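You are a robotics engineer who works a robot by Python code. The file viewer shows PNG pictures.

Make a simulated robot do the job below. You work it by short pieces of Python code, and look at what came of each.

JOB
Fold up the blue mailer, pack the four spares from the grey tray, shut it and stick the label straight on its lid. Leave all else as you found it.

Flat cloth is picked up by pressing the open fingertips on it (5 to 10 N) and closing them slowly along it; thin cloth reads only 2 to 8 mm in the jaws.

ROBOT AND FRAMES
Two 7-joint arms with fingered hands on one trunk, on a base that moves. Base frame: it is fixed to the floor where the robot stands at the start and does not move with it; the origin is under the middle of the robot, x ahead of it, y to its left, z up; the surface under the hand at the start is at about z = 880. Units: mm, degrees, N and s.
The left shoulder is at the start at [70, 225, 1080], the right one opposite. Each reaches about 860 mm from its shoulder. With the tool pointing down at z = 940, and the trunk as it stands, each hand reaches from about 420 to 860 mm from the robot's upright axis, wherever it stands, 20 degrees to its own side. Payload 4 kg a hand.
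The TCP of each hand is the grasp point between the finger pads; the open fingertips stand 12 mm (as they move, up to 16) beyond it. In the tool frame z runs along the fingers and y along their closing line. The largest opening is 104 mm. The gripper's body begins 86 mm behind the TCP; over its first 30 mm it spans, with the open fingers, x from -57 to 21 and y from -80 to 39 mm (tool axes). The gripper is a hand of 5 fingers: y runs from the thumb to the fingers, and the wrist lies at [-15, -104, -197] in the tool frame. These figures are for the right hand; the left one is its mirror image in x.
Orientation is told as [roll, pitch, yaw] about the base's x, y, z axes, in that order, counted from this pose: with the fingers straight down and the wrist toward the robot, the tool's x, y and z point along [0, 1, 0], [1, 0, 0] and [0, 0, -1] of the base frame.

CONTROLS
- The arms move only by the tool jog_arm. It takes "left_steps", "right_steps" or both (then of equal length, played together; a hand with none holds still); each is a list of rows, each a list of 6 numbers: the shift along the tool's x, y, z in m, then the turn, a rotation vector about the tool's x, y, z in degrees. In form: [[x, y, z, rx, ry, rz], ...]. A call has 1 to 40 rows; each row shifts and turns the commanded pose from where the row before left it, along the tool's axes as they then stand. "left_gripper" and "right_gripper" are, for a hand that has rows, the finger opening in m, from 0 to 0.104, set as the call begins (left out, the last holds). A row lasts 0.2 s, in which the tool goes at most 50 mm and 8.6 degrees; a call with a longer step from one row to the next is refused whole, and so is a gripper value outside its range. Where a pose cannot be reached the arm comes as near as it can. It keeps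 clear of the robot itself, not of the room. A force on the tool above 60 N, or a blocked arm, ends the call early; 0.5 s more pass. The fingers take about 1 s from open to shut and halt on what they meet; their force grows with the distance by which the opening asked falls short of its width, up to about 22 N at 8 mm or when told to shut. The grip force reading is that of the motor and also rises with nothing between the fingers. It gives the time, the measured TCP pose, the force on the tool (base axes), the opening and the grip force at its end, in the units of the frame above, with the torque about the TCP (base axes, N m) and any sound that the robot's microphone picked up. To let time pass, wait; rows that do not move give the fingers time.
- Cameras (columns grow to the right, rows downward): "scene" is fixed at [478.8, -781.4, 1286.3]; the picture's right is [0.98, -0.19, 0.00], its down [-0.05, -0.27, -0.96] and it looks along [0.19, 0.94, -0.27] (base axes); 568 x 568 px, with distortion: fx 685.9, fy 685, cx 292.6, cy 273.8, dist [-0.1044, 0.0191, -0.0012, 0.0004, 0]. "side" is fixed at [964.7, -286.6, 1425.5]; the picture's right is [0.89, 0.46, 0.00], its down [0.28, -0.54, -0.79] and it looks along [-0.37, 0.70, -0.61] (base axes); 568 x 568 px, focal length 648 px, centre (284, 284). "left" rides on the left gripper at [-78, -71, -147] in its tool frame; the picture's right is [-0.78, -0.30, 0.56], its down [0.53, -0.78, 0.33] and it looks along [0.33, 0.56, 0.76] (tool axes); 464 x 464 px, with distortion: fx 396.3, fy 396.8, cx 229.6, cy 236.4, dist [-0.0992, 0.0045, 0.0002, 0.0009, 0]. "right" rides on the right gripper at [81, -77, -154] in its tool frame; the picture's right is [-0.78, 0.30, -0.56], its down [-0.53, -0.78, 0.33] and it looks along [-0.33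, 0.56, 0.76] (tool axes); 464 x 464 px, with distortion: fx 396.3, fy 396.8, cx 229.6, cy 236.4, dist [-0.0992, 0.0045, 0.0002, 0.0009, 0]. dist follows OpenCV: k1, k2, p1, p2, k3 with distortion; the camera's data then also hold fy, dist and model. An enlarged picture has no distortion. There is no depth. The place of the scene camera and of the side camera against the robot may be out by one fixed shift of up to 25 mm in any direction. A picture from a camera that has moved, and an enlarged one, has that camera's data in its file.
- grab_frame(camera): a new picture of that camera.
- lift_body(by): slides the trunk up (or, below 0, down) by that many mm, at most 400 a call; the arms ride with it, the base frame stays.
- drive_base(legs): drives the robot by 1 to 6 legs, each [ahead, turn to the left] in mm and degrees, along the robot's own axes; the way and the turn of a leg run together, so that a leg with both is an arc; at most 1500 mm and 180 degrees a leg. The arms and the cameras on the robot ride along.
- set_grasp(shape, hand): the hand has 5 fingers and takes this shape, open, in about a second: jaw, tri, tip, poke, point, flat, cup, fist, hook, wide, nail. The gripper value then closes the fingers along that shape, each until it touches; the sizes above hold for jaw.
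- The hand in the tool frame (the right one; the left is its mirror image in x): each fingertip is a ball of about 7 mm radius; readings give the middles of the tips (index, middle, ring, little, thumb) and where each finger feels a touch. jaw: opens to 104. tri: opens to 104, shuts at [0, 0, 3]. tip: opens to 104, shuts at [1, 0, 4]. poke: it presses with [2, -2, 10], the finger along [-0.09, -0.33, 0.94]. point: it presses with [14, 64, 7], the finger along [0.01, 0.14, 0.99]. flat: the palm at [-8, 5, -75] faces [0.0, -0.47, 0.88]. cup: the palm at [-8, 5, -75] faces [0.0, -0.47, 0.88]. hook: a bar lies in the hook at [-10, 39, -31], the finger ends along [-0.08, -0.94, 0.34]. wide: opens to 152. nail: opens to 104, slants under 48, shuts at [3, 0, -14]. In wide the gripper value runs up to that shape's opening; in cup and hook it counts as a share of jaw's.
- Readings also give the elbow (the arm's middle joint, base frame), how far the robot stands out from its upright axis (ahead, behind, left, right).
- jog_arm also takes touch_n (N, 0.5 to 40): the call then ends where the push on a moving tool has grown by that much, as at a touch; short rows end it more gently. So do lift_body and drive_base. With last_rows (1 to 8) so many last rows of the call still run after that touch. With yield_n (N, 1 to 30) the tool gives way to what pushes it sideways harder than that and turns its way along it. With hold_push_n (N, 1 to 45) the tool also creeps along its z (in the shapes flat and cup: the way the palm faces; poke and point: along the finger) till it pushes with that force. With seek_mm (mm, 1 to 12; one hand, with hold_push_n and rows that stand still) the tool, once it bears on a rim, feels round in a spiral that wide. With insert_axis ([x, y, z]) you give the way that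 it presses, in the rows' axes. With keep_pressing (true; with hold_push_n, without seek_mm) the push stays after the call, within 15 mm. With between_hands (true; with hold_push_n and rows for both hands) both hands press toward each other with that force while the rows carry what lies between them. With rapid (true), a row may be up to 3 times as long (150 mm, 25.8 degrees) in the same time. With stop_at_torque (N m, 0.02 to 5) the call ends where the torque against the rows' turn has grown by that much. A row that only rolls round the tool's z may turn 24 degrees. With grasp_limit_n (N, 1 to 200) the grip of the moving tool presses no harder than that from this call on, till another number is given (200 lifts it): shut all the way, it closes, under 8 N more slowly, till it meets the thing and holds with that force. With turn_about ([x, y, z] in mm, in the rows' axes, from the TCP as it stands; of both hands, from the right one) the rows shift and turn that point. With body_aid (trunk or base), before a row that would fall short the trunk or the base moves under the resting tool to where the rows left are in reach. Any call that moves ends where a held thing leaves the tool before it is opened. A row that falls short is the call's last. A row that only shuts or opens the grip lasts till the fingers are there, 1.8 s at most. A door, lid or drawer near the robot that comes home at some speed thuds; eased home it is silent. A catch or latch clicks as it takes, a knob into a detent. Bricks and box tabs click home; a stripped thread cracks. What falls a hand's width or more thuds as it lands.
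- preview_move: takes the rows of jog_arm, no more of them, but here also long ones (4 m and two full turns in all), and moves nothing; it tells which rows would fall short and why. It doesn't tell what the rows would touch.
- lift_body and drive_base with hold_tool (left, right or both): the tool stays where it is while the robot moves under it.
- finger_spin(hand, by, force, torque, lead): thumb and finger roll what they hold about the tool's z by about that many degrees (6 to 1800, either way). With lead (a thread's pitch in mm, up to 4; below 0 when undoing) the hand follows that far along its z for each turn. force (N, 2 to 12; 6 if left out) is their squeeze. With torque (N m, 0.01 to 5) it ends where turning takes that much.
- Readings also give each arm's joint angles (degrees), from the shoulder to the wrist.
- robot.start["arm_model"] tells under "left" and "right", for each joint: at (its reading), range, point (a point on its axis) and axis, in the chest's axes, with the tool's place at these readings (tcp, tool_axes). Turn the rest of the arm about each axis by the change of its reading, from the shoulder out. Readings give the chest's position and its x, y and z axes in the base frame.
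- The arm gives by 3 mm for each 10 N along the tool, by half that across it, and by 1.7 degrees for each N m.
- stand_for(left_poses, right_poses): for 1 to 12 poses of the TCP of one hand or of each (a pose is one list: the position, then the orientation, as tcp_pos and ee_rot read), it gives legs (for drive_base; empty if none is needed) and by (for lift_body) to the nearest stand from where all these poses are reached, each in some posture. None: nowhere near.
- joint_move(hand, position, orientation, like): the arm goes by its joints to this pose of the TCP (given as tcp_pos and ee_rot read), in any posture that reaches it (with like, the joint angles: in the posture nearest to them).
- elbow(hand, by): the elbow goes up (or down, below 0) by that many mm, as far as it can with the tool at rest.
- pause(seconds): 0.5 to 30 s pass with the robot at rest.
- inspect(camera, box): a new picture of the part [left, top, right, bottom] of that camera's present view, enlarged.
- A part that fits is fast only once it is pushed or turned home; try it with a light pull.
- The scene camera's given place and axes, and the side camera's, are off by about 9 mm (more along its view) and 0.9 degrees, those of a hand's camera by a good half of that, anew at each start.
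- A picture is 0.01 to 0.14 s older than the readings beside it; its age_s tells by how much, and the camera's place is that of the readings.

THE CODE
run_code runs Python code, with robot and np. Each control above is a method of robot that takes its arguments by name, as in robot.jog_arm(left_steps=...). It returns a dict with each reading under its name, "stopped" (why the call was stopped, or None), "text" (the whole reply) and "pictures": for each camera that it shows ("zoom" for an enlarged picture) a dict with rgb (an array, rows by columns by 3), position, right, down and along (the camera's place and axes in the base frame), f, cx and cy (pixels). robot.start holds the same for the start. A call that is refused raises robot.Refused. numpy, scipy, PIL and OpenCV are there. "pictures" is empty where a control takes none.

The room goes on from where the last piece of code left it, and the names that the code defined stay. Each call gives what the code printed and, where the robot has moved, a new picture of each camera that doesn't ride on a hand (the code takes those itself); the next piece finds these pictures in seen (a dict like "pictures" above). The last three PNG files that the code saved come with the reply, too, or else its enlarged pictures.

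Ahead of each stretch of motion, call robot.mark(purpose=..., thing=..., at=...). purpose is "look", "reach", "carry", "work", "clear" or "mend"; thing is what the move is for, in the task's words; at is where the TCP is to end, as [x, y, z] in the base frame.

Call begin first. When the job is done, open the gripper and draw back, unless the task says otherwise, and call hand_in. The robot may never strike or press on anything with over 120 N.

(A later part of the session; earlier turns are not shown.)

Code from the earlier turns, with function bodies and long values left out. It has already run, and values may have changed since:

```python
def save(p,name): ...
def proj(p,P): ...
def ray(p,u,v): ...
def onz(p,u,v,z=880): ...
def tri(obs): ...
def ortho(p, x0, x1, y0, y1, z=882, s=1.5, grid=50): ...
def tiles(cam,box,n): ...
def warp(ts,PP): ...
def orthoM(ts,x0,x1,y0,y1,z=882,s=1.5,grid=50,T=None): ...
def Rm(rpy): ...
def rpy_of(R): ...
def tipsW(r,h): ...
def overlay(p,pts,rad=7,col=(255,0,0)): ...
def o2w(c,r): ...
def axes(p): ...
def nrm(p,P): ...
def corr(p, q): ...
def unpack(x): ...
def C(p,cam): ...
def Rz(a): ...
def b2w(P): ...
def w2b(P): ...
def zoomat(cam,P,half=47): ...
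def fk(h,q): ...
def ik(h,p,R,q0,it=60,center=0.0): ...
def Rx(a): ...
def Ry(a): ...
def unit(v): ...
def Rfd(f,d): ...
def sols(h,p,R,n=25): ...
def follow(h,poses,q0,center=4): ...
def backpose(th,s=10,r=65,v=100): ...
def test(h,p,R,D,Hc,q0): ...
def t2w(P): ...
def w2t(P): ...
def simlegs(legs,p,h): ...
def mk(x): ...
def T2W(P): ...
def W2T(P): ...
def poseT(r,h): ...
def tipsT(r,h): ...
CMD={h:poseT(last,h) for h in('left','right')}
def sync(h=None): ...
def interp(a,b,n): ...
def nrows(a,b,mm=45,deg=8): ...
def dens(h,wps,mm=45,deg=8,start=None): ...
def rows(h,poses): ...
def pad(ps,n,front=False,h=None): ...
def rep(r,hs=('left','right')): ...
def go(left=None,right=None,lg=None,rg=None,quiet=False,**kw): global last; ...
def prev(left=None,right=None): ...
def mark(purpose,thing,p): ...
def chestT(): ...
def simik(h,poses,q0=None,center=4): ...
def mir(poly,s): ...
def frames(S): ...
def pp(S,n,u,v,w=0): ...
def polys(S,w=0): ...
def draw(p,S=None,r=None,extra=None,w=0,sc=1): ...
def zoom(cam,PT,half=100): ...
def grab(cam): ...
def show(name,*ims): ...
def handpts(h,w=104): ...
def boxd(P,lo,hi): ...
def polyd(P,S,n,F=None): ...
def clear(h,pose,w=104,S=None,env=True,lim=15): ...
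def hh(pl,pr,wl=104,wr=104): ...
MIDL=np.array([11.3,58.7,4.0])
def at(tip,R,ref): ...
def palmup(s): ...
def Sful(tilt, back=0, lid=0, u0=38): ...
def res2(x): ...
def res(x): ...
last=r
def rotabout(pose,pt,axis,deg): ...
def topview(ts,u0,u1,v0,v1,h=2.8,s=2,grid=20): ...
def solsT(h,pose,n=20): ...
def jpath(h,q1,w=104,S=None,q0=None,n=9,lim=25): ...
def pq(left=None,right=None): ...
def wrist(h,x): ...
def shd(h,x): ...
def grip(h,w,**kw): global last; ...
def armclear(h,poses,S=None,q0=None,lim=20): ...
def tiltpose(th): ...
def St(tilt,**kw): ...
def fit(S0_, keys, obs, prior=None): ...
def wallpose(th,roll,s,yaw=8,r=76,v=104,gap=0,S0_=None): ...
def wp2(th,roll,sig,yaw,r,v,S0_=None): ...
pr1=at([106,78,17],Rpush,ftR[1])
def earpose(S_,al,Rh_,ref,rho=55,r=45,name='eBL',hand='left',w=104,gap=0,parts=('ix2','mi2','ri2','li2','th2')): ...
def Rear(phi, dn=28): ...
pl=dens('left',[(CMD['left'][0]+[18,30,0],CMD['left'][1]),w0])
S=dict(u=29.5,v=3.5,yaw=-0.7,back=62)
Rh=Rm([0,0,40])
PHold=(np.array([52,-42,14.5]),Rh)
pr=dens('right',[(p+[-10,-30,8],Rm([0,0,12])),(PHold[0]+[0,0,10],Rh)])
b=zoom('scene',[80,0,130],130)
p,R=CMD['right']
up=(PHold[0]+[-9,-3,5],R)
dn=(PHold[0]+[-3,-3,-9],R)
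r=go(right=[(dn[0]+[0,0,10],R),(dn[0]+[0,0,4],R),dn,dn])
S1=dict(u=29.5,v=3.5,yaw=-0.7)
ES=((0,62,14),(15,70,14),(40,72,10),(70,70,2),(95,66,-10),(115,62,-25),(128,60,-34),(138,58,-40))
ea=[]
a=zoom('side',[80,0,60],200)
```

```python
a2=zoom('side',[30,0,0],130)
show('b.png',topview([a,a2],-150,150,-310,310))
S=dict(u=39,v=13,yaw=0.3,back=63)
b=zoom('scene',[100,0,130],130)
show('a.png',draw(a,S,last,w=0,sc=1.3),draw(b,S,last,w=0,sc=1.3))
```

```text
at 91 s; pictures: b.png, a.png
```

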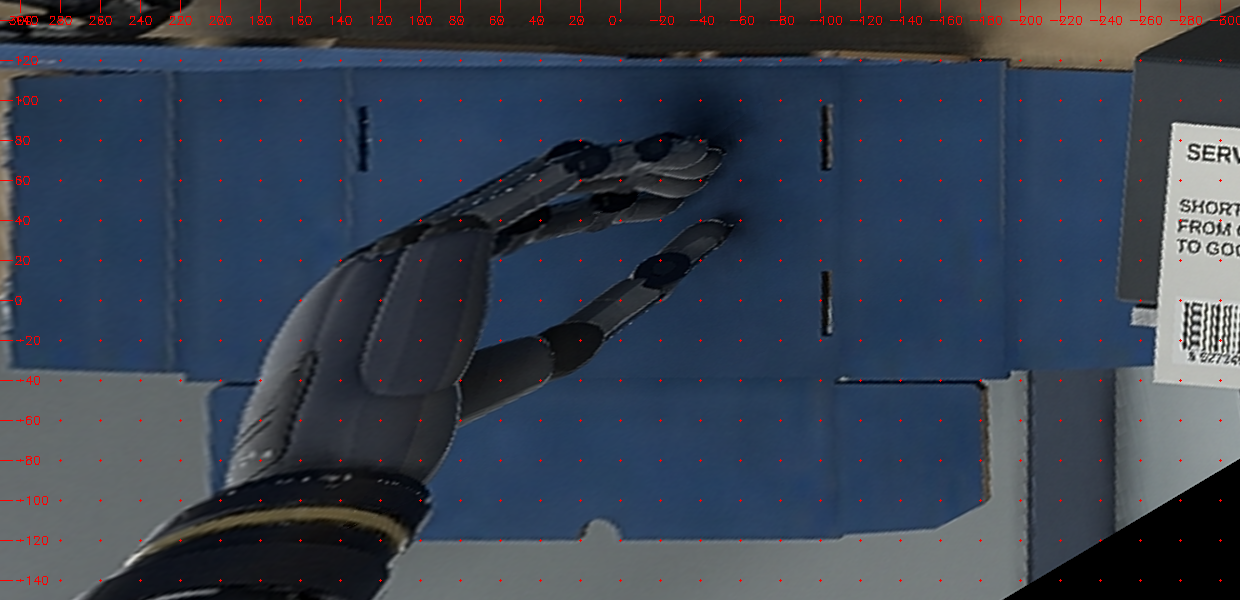

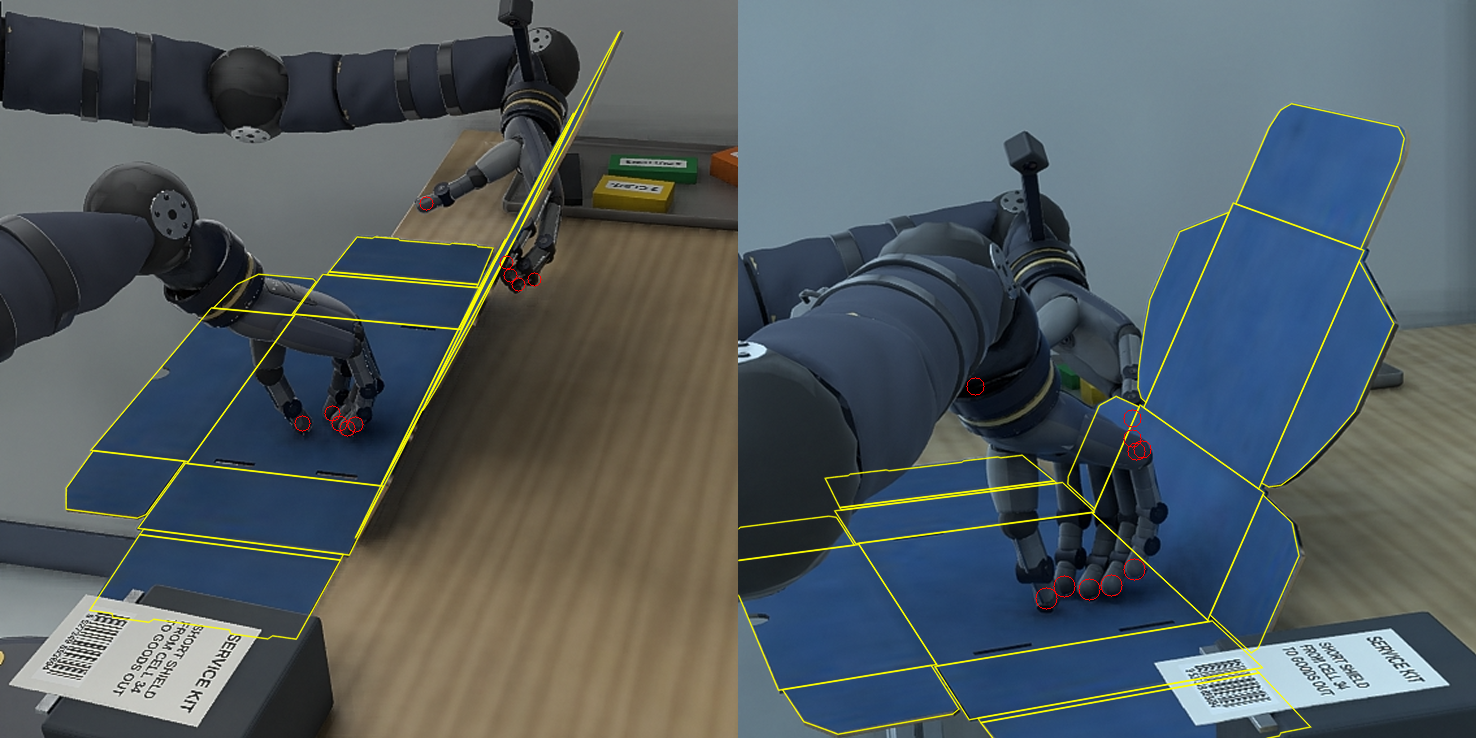

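```python
S1=dict(u=39.5,v=13,yaw=0.3)
ES=((12,72,14),(40,74,10),(70,72,2),(95,66,-10),(115,62,-25),(128,59,-34),(138,57,-40))
ea=[earpose(dict(S1,back=th),al,Rear(phi),MIDL,r=44,rho=55)[0] for al,th,phi in ES]
pl=dens('left',ea,mm=18); print(len(pl),pq(left=pl))
mark('work','back-left ear of the mailer',pl[-1][0])
r=go(left=pl+[pl[-1]]*2,lg=104)
S=dict(S1,back=58,eBL=136)
a=zoom('side',[80,50,60],150); b=zoom('scene',[100,50,100],110)
show('a.png',draw(a,S,last,w=0,sc=1.3),draw(b,S,last,w=0,sc=1.3))
```

```text
16 every row is in reach
left p [53.  81.4 85.2] rpy [-64.6  11.   18.8] cmd-err [ 0.3  2.4 -0.1] 0.7 F [ 1.4  7.9 -1.9] w 96.3 g 0.0 q [ 48.  48. -43. 121.  47. -55. 109.]
  | left_touch: [[-6.4, 39.8, -24.6], -, -, [47.9, 19.2, -68.7], -]
  | right_touch: [[10.0, 10.7, 10.9], [-6.7, 10.5, 10.1], -, -, [3.8, -11.8, 11.3]]
  | left joints allow a turn about the tool's z of: [360.0, -100.0]
at 96 s; pictures: scene, side, a.png
```

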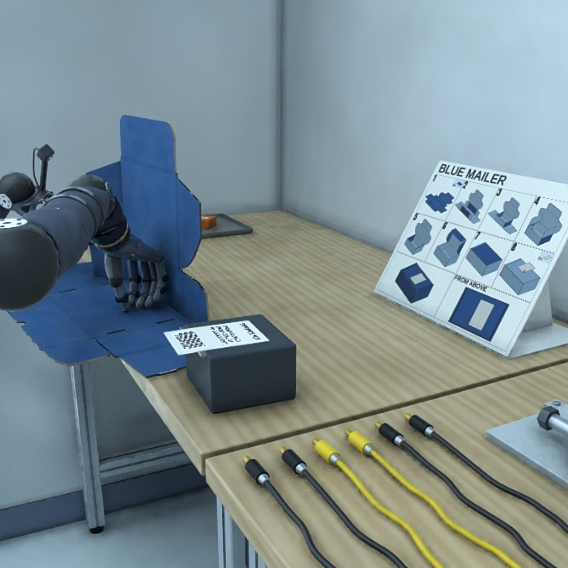

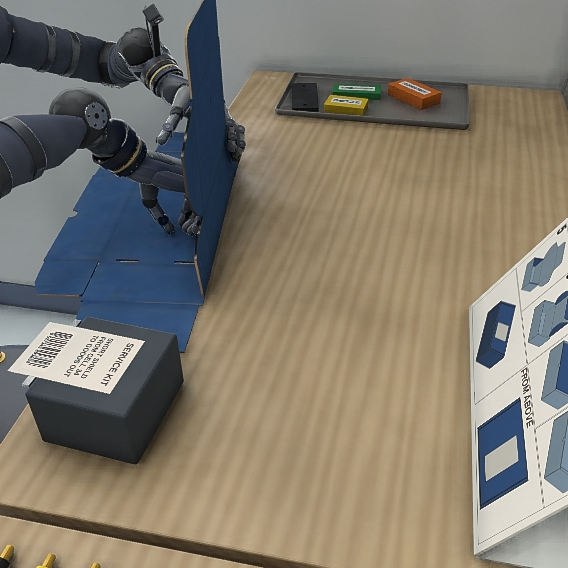

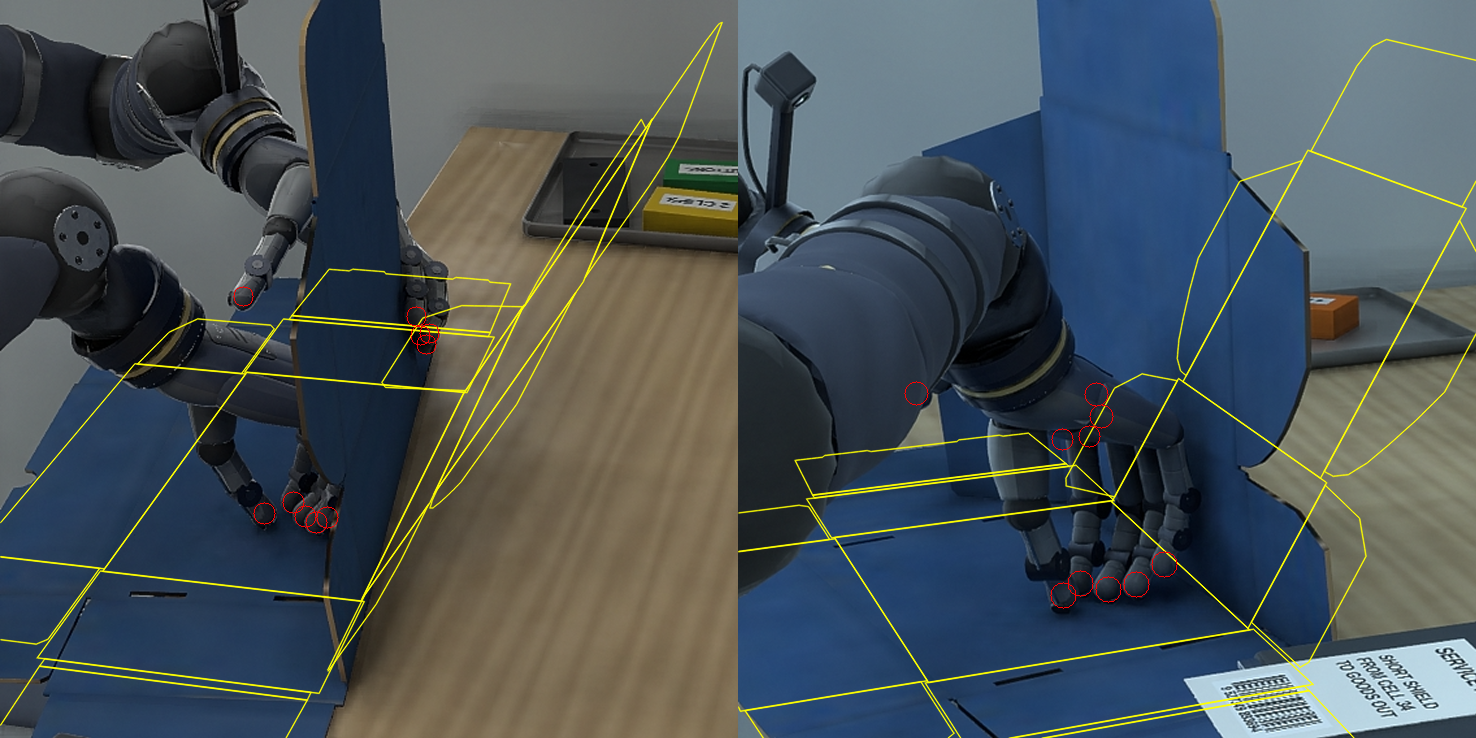

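```python
g=grab('left'); g2=grab('right')
a=zoom('side',[30,0,60],200)
show('a.png',draw(g,None,last,sc=1.5),draw(g2,None,last,sc=1.5))
show('b.png',topview([a],-170,170,-330,310))
S=dict(u=28,v=-10,yaw=8,back=92,eBL=50,wL=50)
show('c.png',draw(a,S,last,w=0,sc=1.3),draw(b,S,last,w=0,sc=1.3))
```

```text
at 98 s; pictures: a.png, b.png, c.png
```

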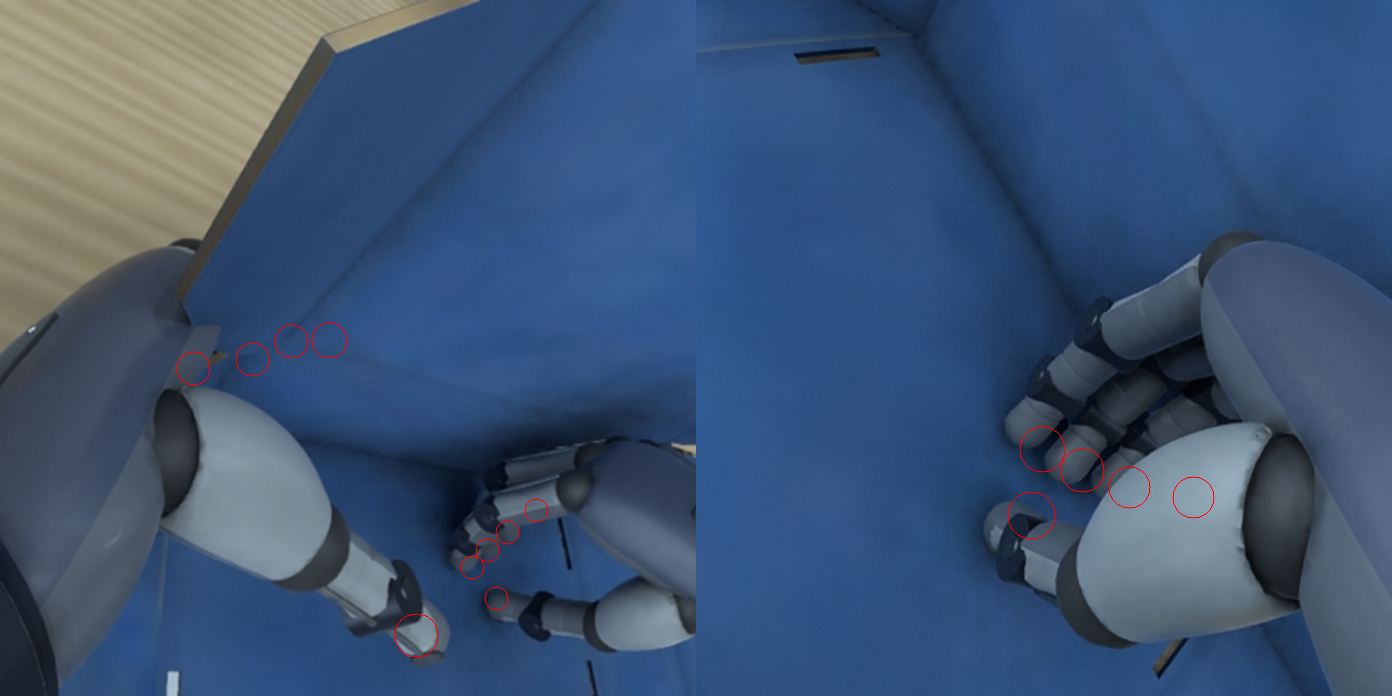

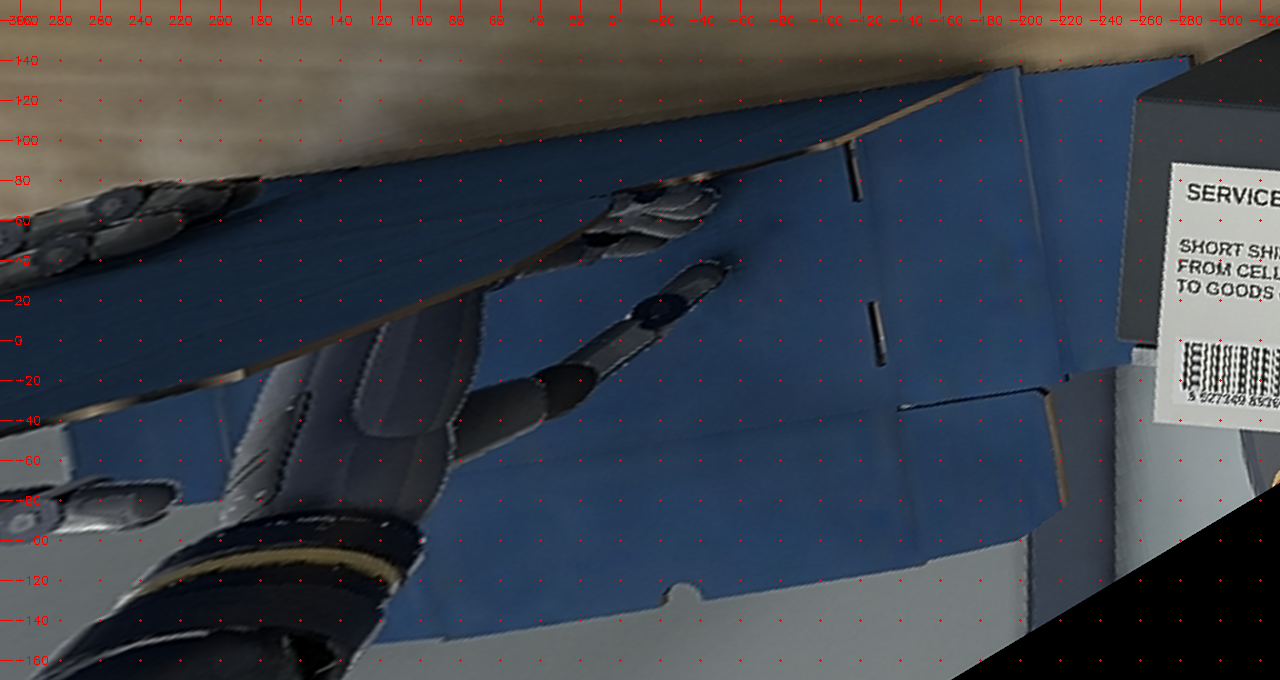

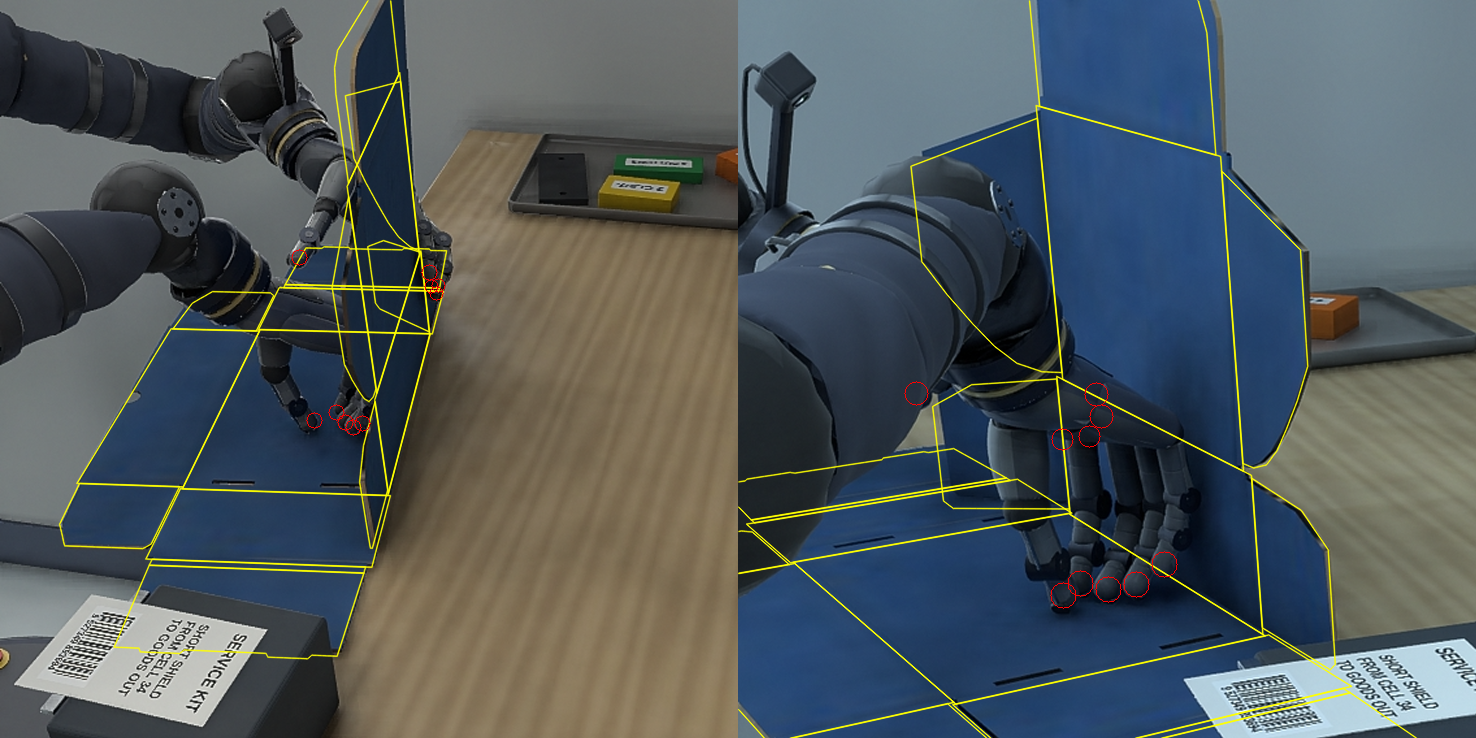

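```python
S1=dict(u=28,v=-10,yaw=8)
def RearB(phi,dn): return Rz(S1['yaw'])@Rear(phi,dn)
print(tipsT(last,'left'), (tipsT(last,'left')-[28,-10,0])@Rz(8))
W1=at(pp(S1,'base',94,108,44),RearB(-18,32),MIDL)
ES=((22,72,0,38,4),(35,80,2,38,0),(55,79,0,36,0),(80,72,-6,32,0),(100,66,-15,30,0),(118,61,-26,28,0),(130,58,-34,28,0),(139,57,-40,28,0))
ea=[]
for al,th,phi,dn,gap in ES:
    x,S_=earpose(dict(S1,back=th,wL=22),al,RearB(phi,dn),MIDL,r=36,rho=53,gap=gap); ea.append(x)
    tp=(np.array([[-6.6,55,3],[11.3,58.7,4],[27.8,60.4,.6],[42.6,56.7,-18.6]])@x[1].T+x[0]-frames(S_)['eBL'][1])@frames(S_)['eBL'][0]
    print(al,x[0].round(),clear('left',x,S=S_,lim=12),hh(x,CMD['right'],104,12),(tp[:,:2]-[78.4,119.2]).round().tolist())
pl=dens('left',[W1]+ea,mm=22); print(len(pl),pq(left=pl))
```

```text
[[100.5  91.   78. ]
 [105.2  99.9  62.4]
 [100.  110.1  48.7]
 [ 89.5 131.   43.5]
 [ -2.1  61.6  96.7]] [[ 85.8  89.9  78. ]
 [ 91.8  98.1  62.4]
 [ 88.  108.9  48.7]
 [ 80.5 131.1  43.5]
 [-19.9  75.1  96.7]]
22 [ 38. 184.  62.] {'eBL': (4, 'ix1')} (172, 'ix2', 'ix0') [[50.0, 47.0], [36.0, 53.0], [26.0, 62.0], [27.0, 83.0]]
35 [ 18. 180.  66.] {'eBL': (0, 'ix2')} (163, 'ix2', 'ix0') [[51.0, 49.0], [36.0, 53.0], [25.0, 60.0], [26.0, 76.0]]
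55 [  4. 169.  69.] {'eBL': (0, 'ix2')} (153, 'ix2', 'ix0') [[51.0, 53.0], [36.0, 53.0], [25.0, 55.0], [25.0, 66.0]]
80 [ -5. 145.  76.] {'eBL': (0, 'ix2')} (135, 'ix2', 'ix0') [[51.0, 59.0], [36.0, 53.0], [24.0, 49.0], [23.0, 51.0]]
100 [ -2. 117.  81.] {'eBL': (0, 'ix2')} (115, 'ix2', 'ix0') [[51.0, 62.0], [36.0, 53.0], [24.0, 46.0], [20.0, 42.0]]
118 [ 9. 88. 82.] {'eBL': (0, 'ix2')} (93, 'th2', 'cam0') [[51.0, 63.0], [36.0, 53.0], [23.0, 44.0], [17.0, 36.0]]
130 [20. 70. 80.] {'eBL': (0, 'ix2')} (76, 'th2', 'cam0') [[51.0, 64.0], [36.0, 53.0], [23.0, 43.0], [14.0, 33.0]]
139 [30. 57. 78.] {'eBL': (0, 'mi2')} (69, 'th2', 'cam0') [[51.0, 63.0], [36.0, 53.0], [23.0, 43.0], [13.0, 32.0]]
16 every row is in reach
at 99 s; pictures: scene, side
```

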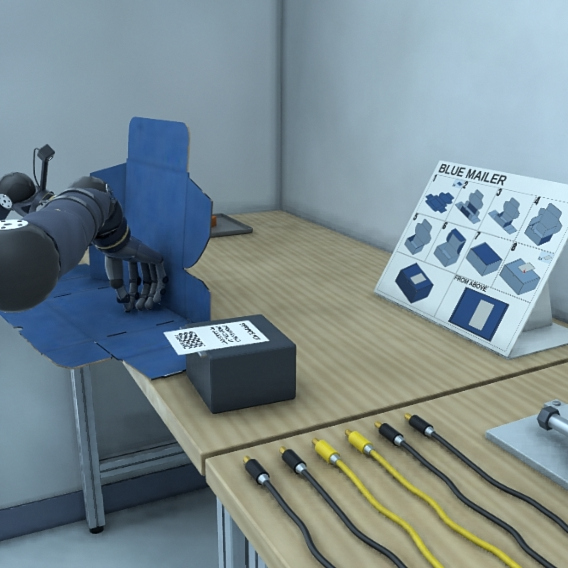

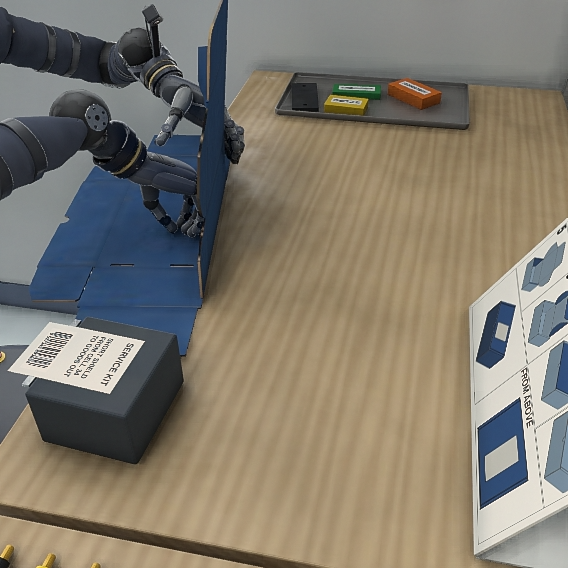

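```python
W1=at([112,118,54],RearB(-20,32),MIDL)
W2=(ea[0][0]+[2,0,0],ea[0][1])
mark('mend','back-left ear of the mailer',W2[0])
r=go(left=dens('left',[W1,W2],mm=25))
rep(r,['right'])
a=zoom('side',[30,0,60],200); b=zoom('scene',[80,0,110],130)
show('b.png',topview([a],-170,170,-330,310))
S=dict(u=25,v=-18,yaw=10,back=72,eBL=22,wL=22)
show('a.png',draw(a,S,last,w=0,sc=1.3),draw(b,S,last,w=0,sc=1.3))
```

```text
left p [ 41.6 186.1  62. ] rpy [-54.2  14.4 -11.3] cmd-err [ 1.6  1.7 -0.2] 0.4 F [0.  0.5 0. ] w 98.8 g 0.1 q [ 55.  55. -42.  94. 104. -65.  40.]
  | right_touch: [[9.7, 9.8, 10.5], [-7.1, 8.2, 10.4], -, -, [4.1, -9.8, 10.9]]
  | left joints allow a turn about the tool's z of: [110.0, -120.0]
right p [ 48.6 -43.9  13.5] rpy [-0.  -0.4 39.9] cmd-err [-0.4  1.1  8. ] 0.4 F [ 0.5 -1.1 10.7] w 12.2 g 0.8 q [  90.   35.  -88.  103. -109.   59. -147.]
  | right_touch: [[9.7, 9.8, 10.5], [-7.1, 8.2, 10.4], -, -, [4.1, -9.8, 10.9]]
  | left joints allow a turn about the tool's z of: [110.0, -120.0]
at 102 s; pictures: scene, side, b.png, a.png
```

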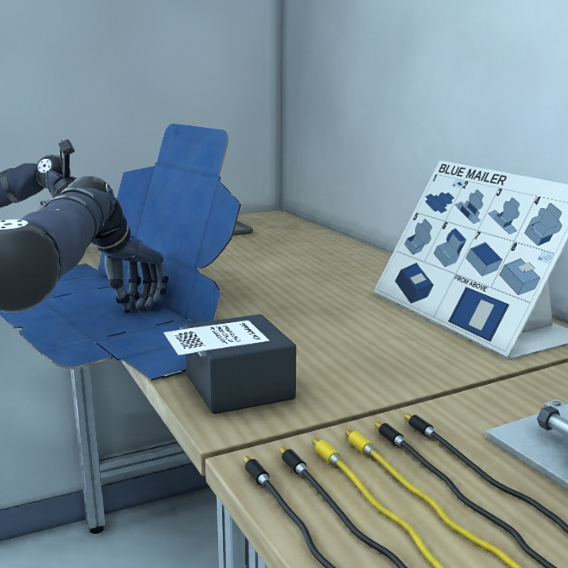

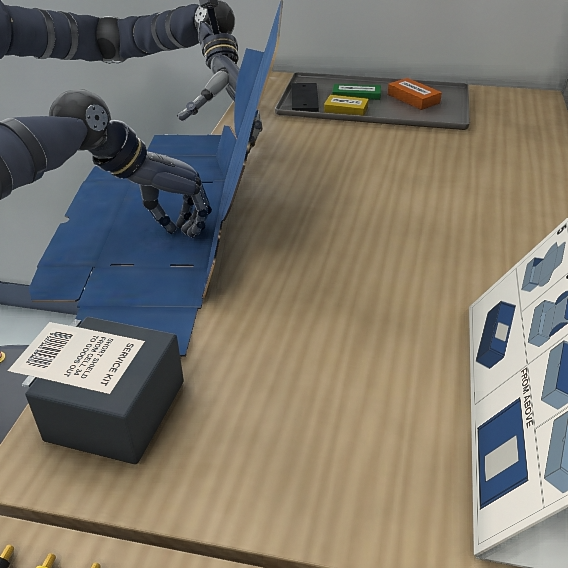

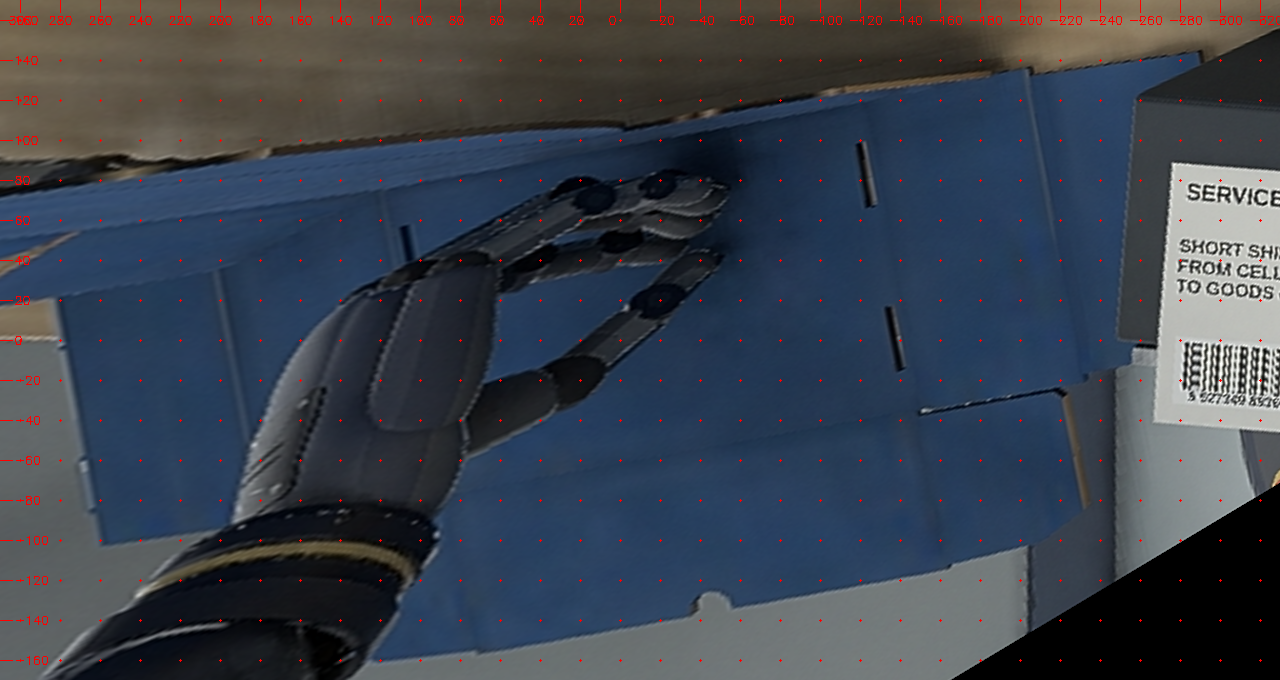

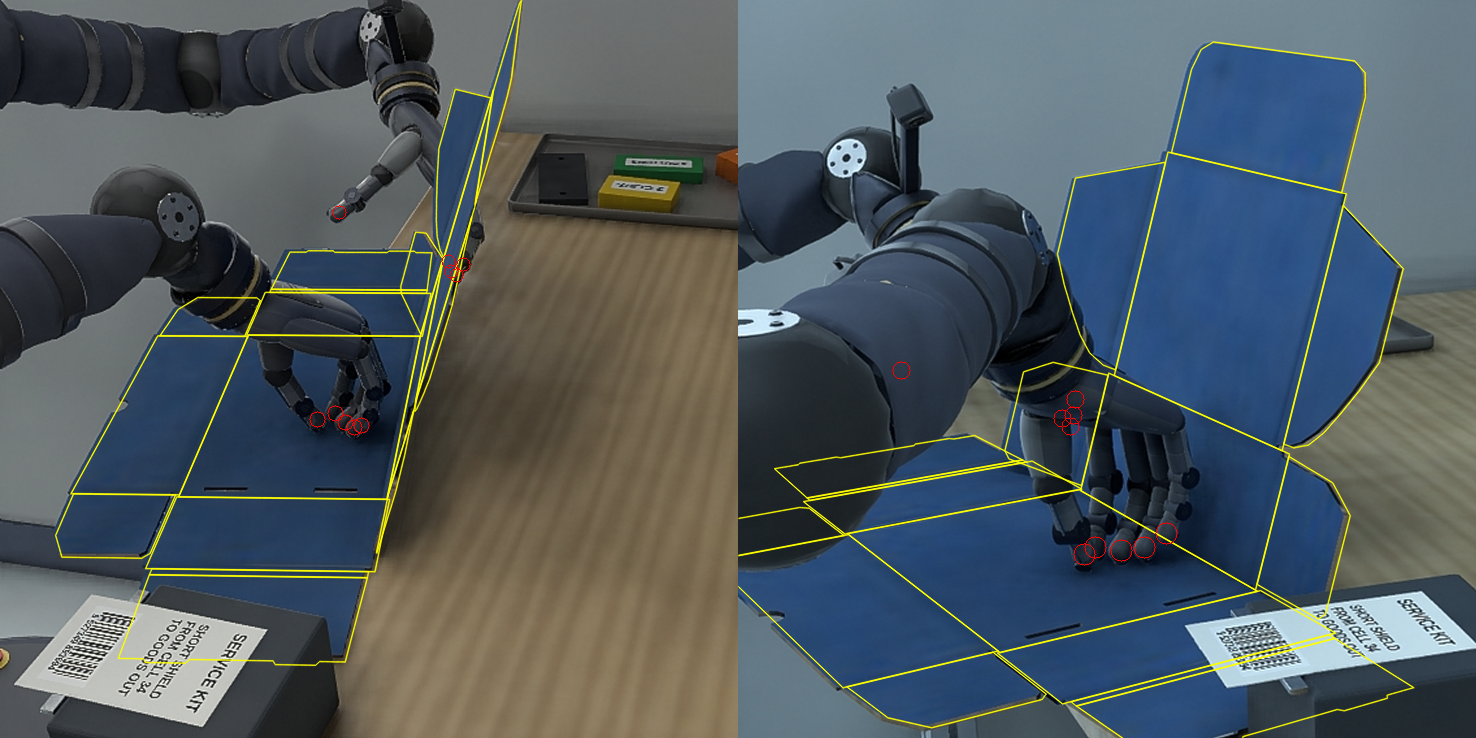

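```python
S1=dict(u=25,v=-18,yaw=10)
ea=[earpose(dict(S1,back=th,wL=22),al,RearB(phi,dn),MIDL,r=36,rho=53,gap=gap)[0] for al,th,phi,dn,gap in ES]
p,R=CMD['right']
pl=[CMD['left']]+dens('left',ea[1:4],mm=14)
mark('work','back-left ear of the mailer',pl[-1][0])
r=go(left=pl,right=[(p+[0,0,-5],R),(p+[0,0,-8],R)])
a=zoom('side',[30,60,60],130); g=grab('left'); g2=grab('right')
S=dict(S1,back=72,eBL=80,wL=22)
show('a.png',draw(a,S,last,w=0,sc=1.2),draw(g,None,last),draw(g2,None,last))
```

```text
left p [-13.3 135.9  74.4] rpy [-60.1  12.3  -4.8] cmd-err [-0.2  0.4 -1.1] 0.4 F [ 0.1  1.1 -0.7] w 99.7 g 0.0 q [ 47.  63. -41. 116.  95. -49.  61.]
right p [ 48.5 -43.8  13.4] rpy [ 0.  -0.7 39.6] cmd-err [-0.5  1.2 15.9] 0.8 F [ 0.6 -3.2 23.5] w 12.2 g 0.2 q [  89.   35.  -88.  102. -109.   59. -148.]
  | left_touch: [[-10.0, 64.8, 6.9], -, -, -, -]
  | right_touch: [[10.8, 8.9, 11.1], [-6.7, 8.7, 10.8], -, -, [4.5, -10.3, 9.9]]
  | left joints allow a turn about the tool's z of: [200.0, -160.0]
  | right joints allow a turn about the tool's z of: [340.0, -10.0]
at 104 s; pictures: scene, side, a.png
```

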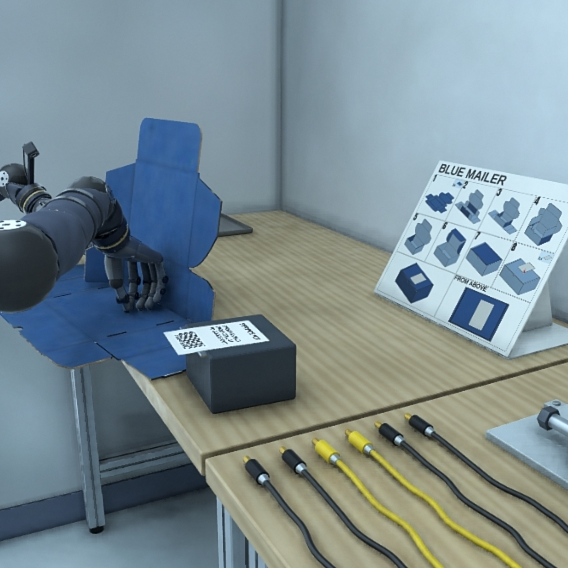

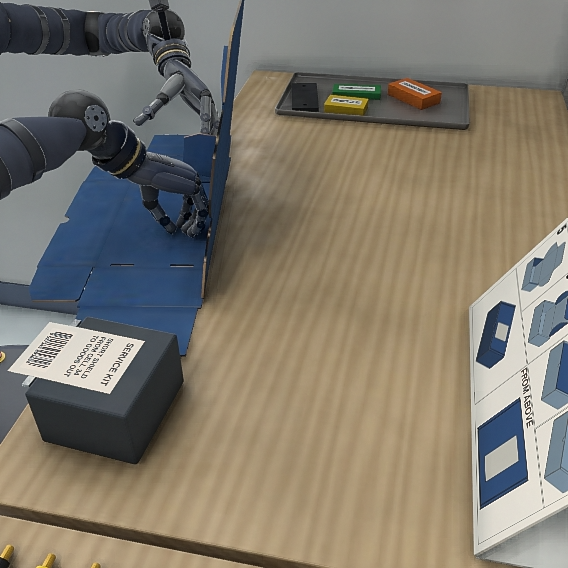

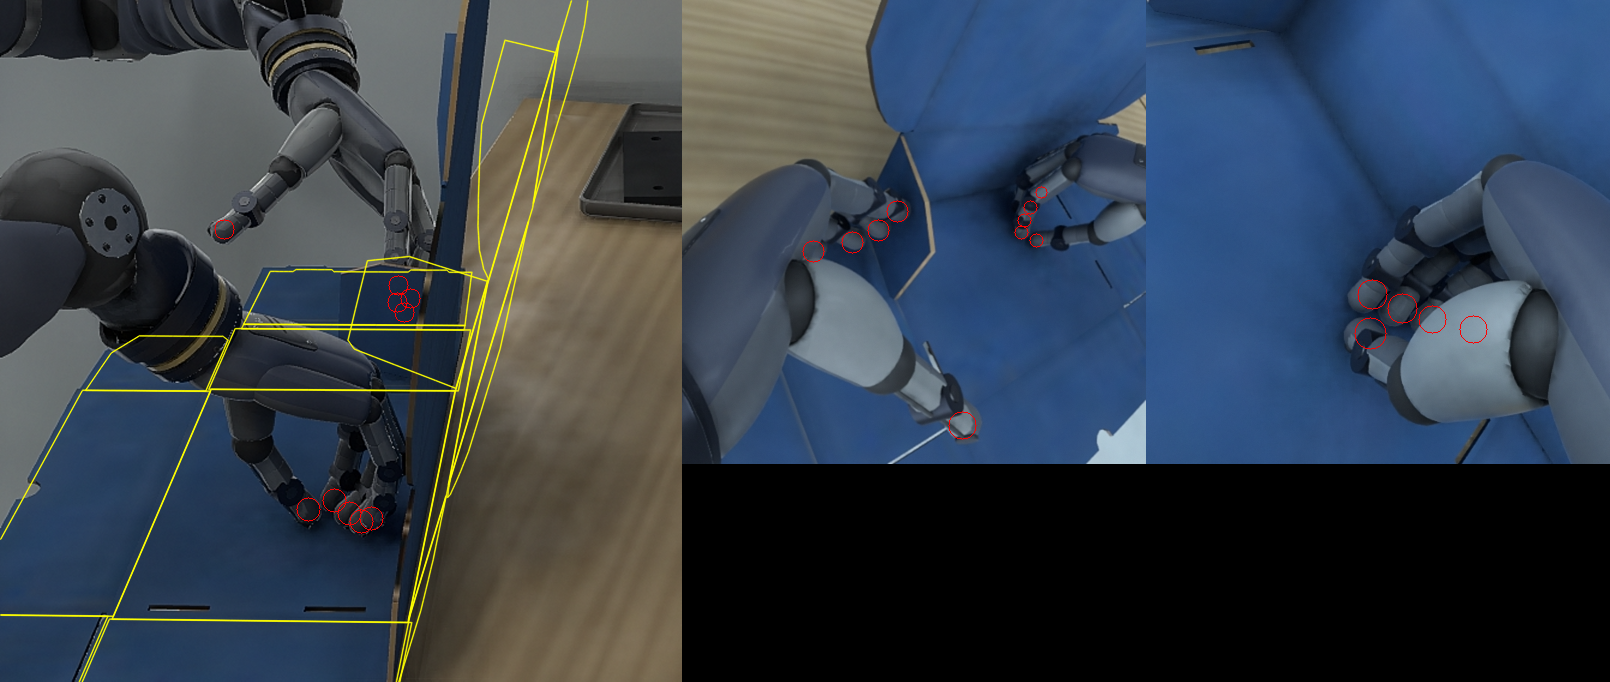

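```python
ES2=((100,77,-15,30,0),(118,72,-26,28,0),(130,68,-34,28,0),(141,66,-40,28,0))
ea=[earpose(dict(S1,back=th,wL=22),al,RearB(phi,dn),MIDL,r=36,rho=53,gap=gap)[0] for al,th,phi,dn,gap in ES2]
pl=dens('left',ea,mm=16); print(pq(left=pl),hh(pl[-1],CMD['right'],104,12))
mark('work','back-left ear of the mailer',pl[-1][0])
r=go(left=pl+[pl[-1]]*2)
a=zoom('side',[30,60,60],130); g=grab('left'); g2=grab('right')
S=dict(S1,back=66,eBL=140,wL=22)
show('a.png',draw(a,S,last,w=0,sc=1.2),draw(g,None,last),draw(g2,None,last))
```

```text
every row is in reach (54, 'th2', 'cam0')
left p [18.4 49.1 73. ] rpy [-64.2  10.4  28.7] cmd-err [ 2.1  1.6 -1.6] 0.8 F [ 0.1 -0.   1.1] w 98.2 g 0.0 q [ 45.  41. -48. 131.  25. -71. 127.]
  | left_touch: [-, [7.0, 60.8, 12.5], -, -, -]
  | right_touch: [[10.1, 8.5, 11.2], [-7.2, 9.0, 10.8], -, -, [3.7, -10.3, 10.0]]
  | left joints allow a turn about the tool's z of: [360.0, -80.0]
at 107 s; pictures: scene, side, a.png
```

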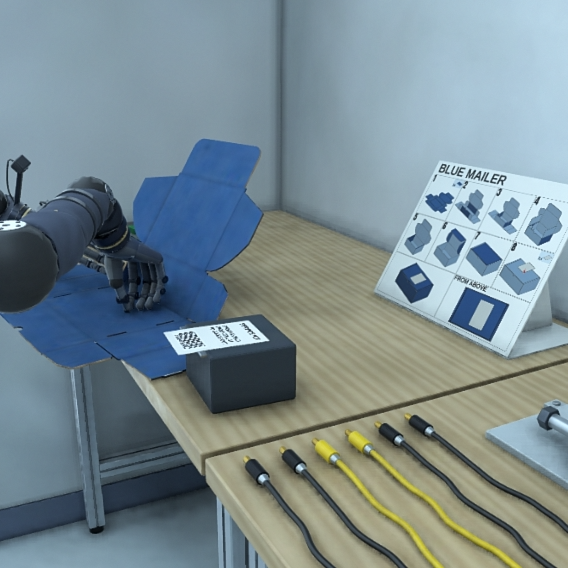

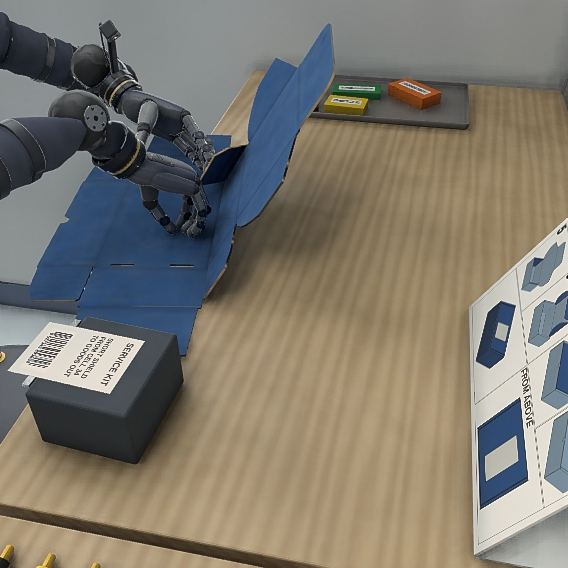

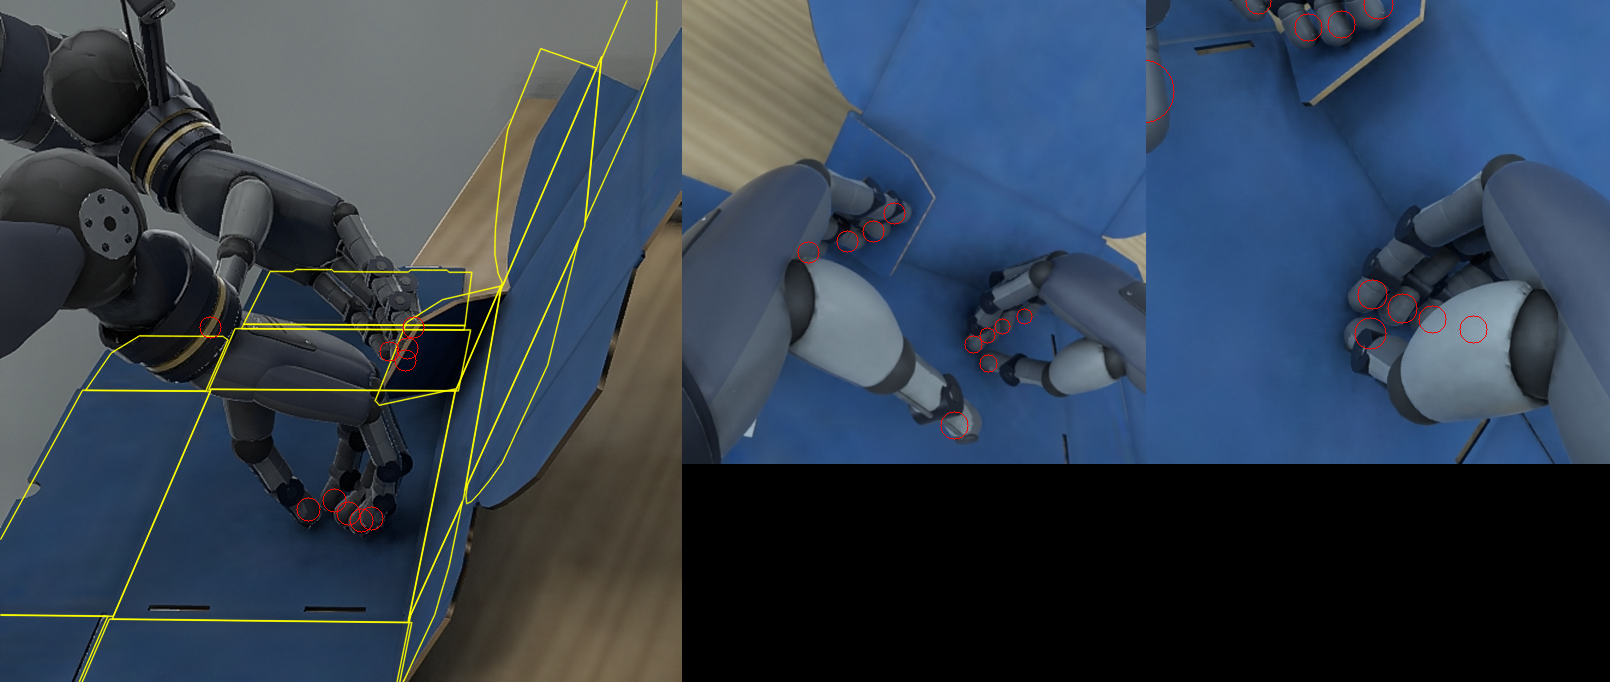

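```python
S=dict(S1,back=58,eBL=131,wL=22)
a=zoom('side',[80,80,50],60)
show('a.png',draw(a,S,None,w=0,sc=1.2),draw(g,S,None,sc=1.4),draw(g2,S,None,sc=1.4))
```

```text
at 107 s; pictures: a.png
```

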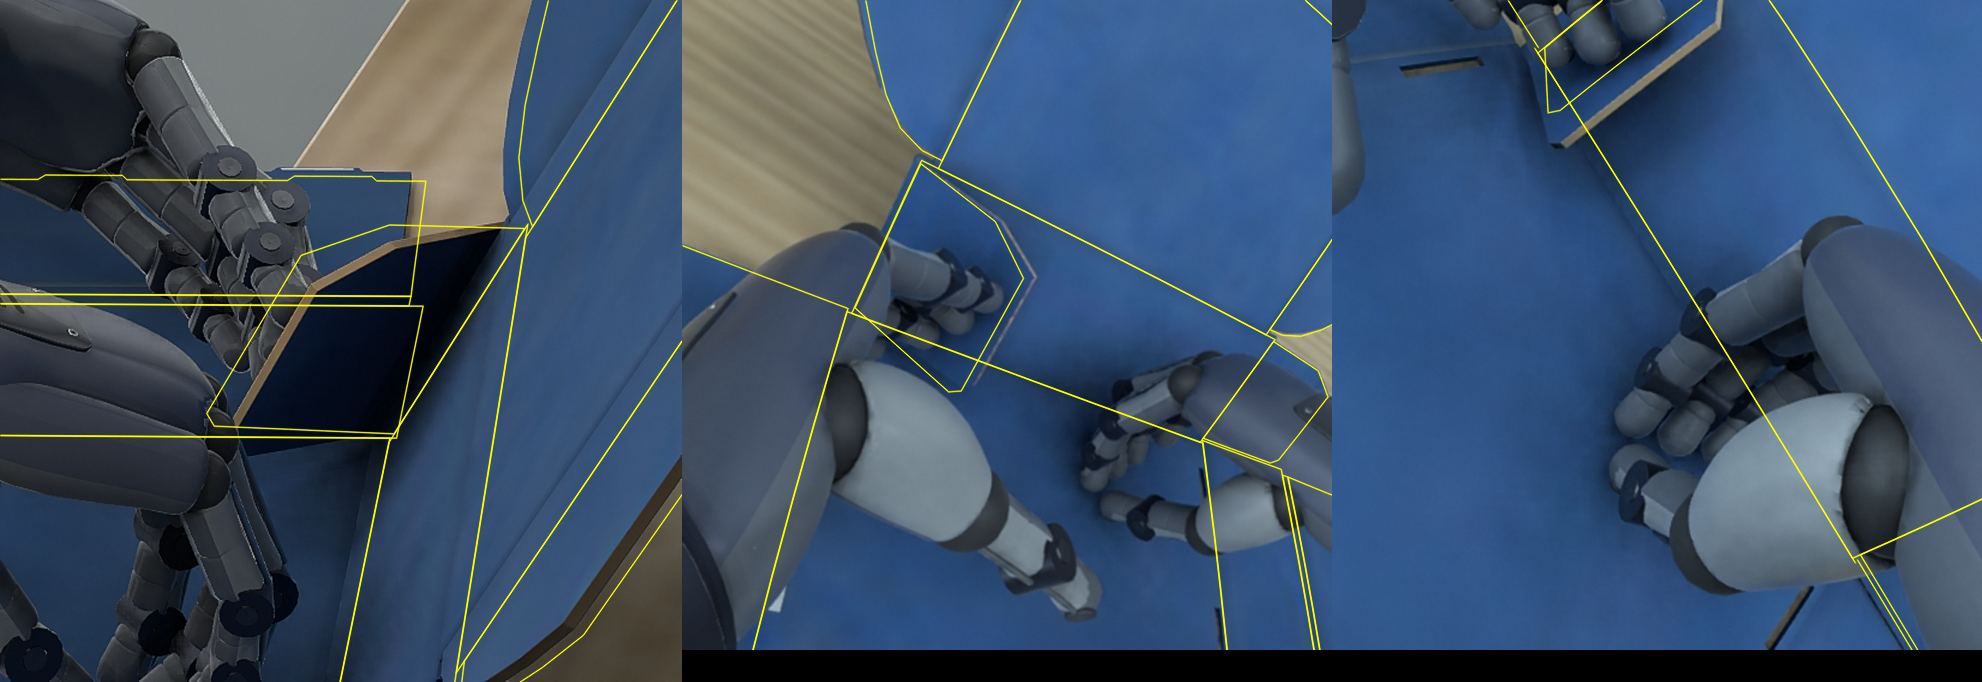

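```python
S1=dict(u=23.5,v=-18,yaw=10.6)
e152=earpose(dict(S1,back=60,wL=22),153,RearB(-44,28),MIDL,r=36,rho=53)[0]
e110=earpose(dict(S1,back=62,wL=22),112,RearB(-24,28),MIDL,r=36,rho=56)[0]
e75=earpose(dict(S1,back=62,wL=22),72,RearB(-12,22),MIDL,r=38,rho=62,gap=3)[0]
S=dict(S1,back=62,eBL=76,wL=22)
Rp=Rm([0,-80,-40]); d=Rp[:,2]*[1,1,0]
P3=(pp(S,'front',-147,72,0),Rp); Ppre=(P3[0]-48*d+[0,0,2],Rp)
pl1=dens('left',[e152,e110,e75],mm=22)
pl2=dens('left',[(np.array([-110,215,75]),Rfd([.45,-.88,-.1],[.75,.35,.55])),(np.array([-190,165,25]),Rm([-8,-76,-50])),Ppre,(P3[0],Rp,18)],start=pl1[-1])
print(len(pl1),len(pl2),[shd('left',x) for x in pl1+pl2])
for x in pl2:
    c_=clear('left',x,w=50,S=S,lim=12)
    if c_: print(x[0].round(),c_)
print(min(hh(x,CMD['right'],104,10) for x in pl1+pl2))
Sn=dict(u=45,v=15,yaw=0)
P4=(pp(Sn,'front',-147,72,0),Rz(-10.6)@Rp)
pl3=dens('left',[P4],start=P3,mm=12,deg=3)
print(pq(left=pl1+pl2+pl3), armclear('left',pl1+pl2+pl3,S))
```

```text
7 19 [314, 308, 308, 313, 325, 340, 358, 343, 331, 324, 321, 322, 313, 307, 302, 300, 299, 299, 301, 305, 291, 287, 293, 300, 307, 315]
[-134.   26.    1.] {'eFL': (5, 'p30')}
(50, 'th2', 'p10')
every row is in reach {}
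at 107 s; pictures: scene, side
```

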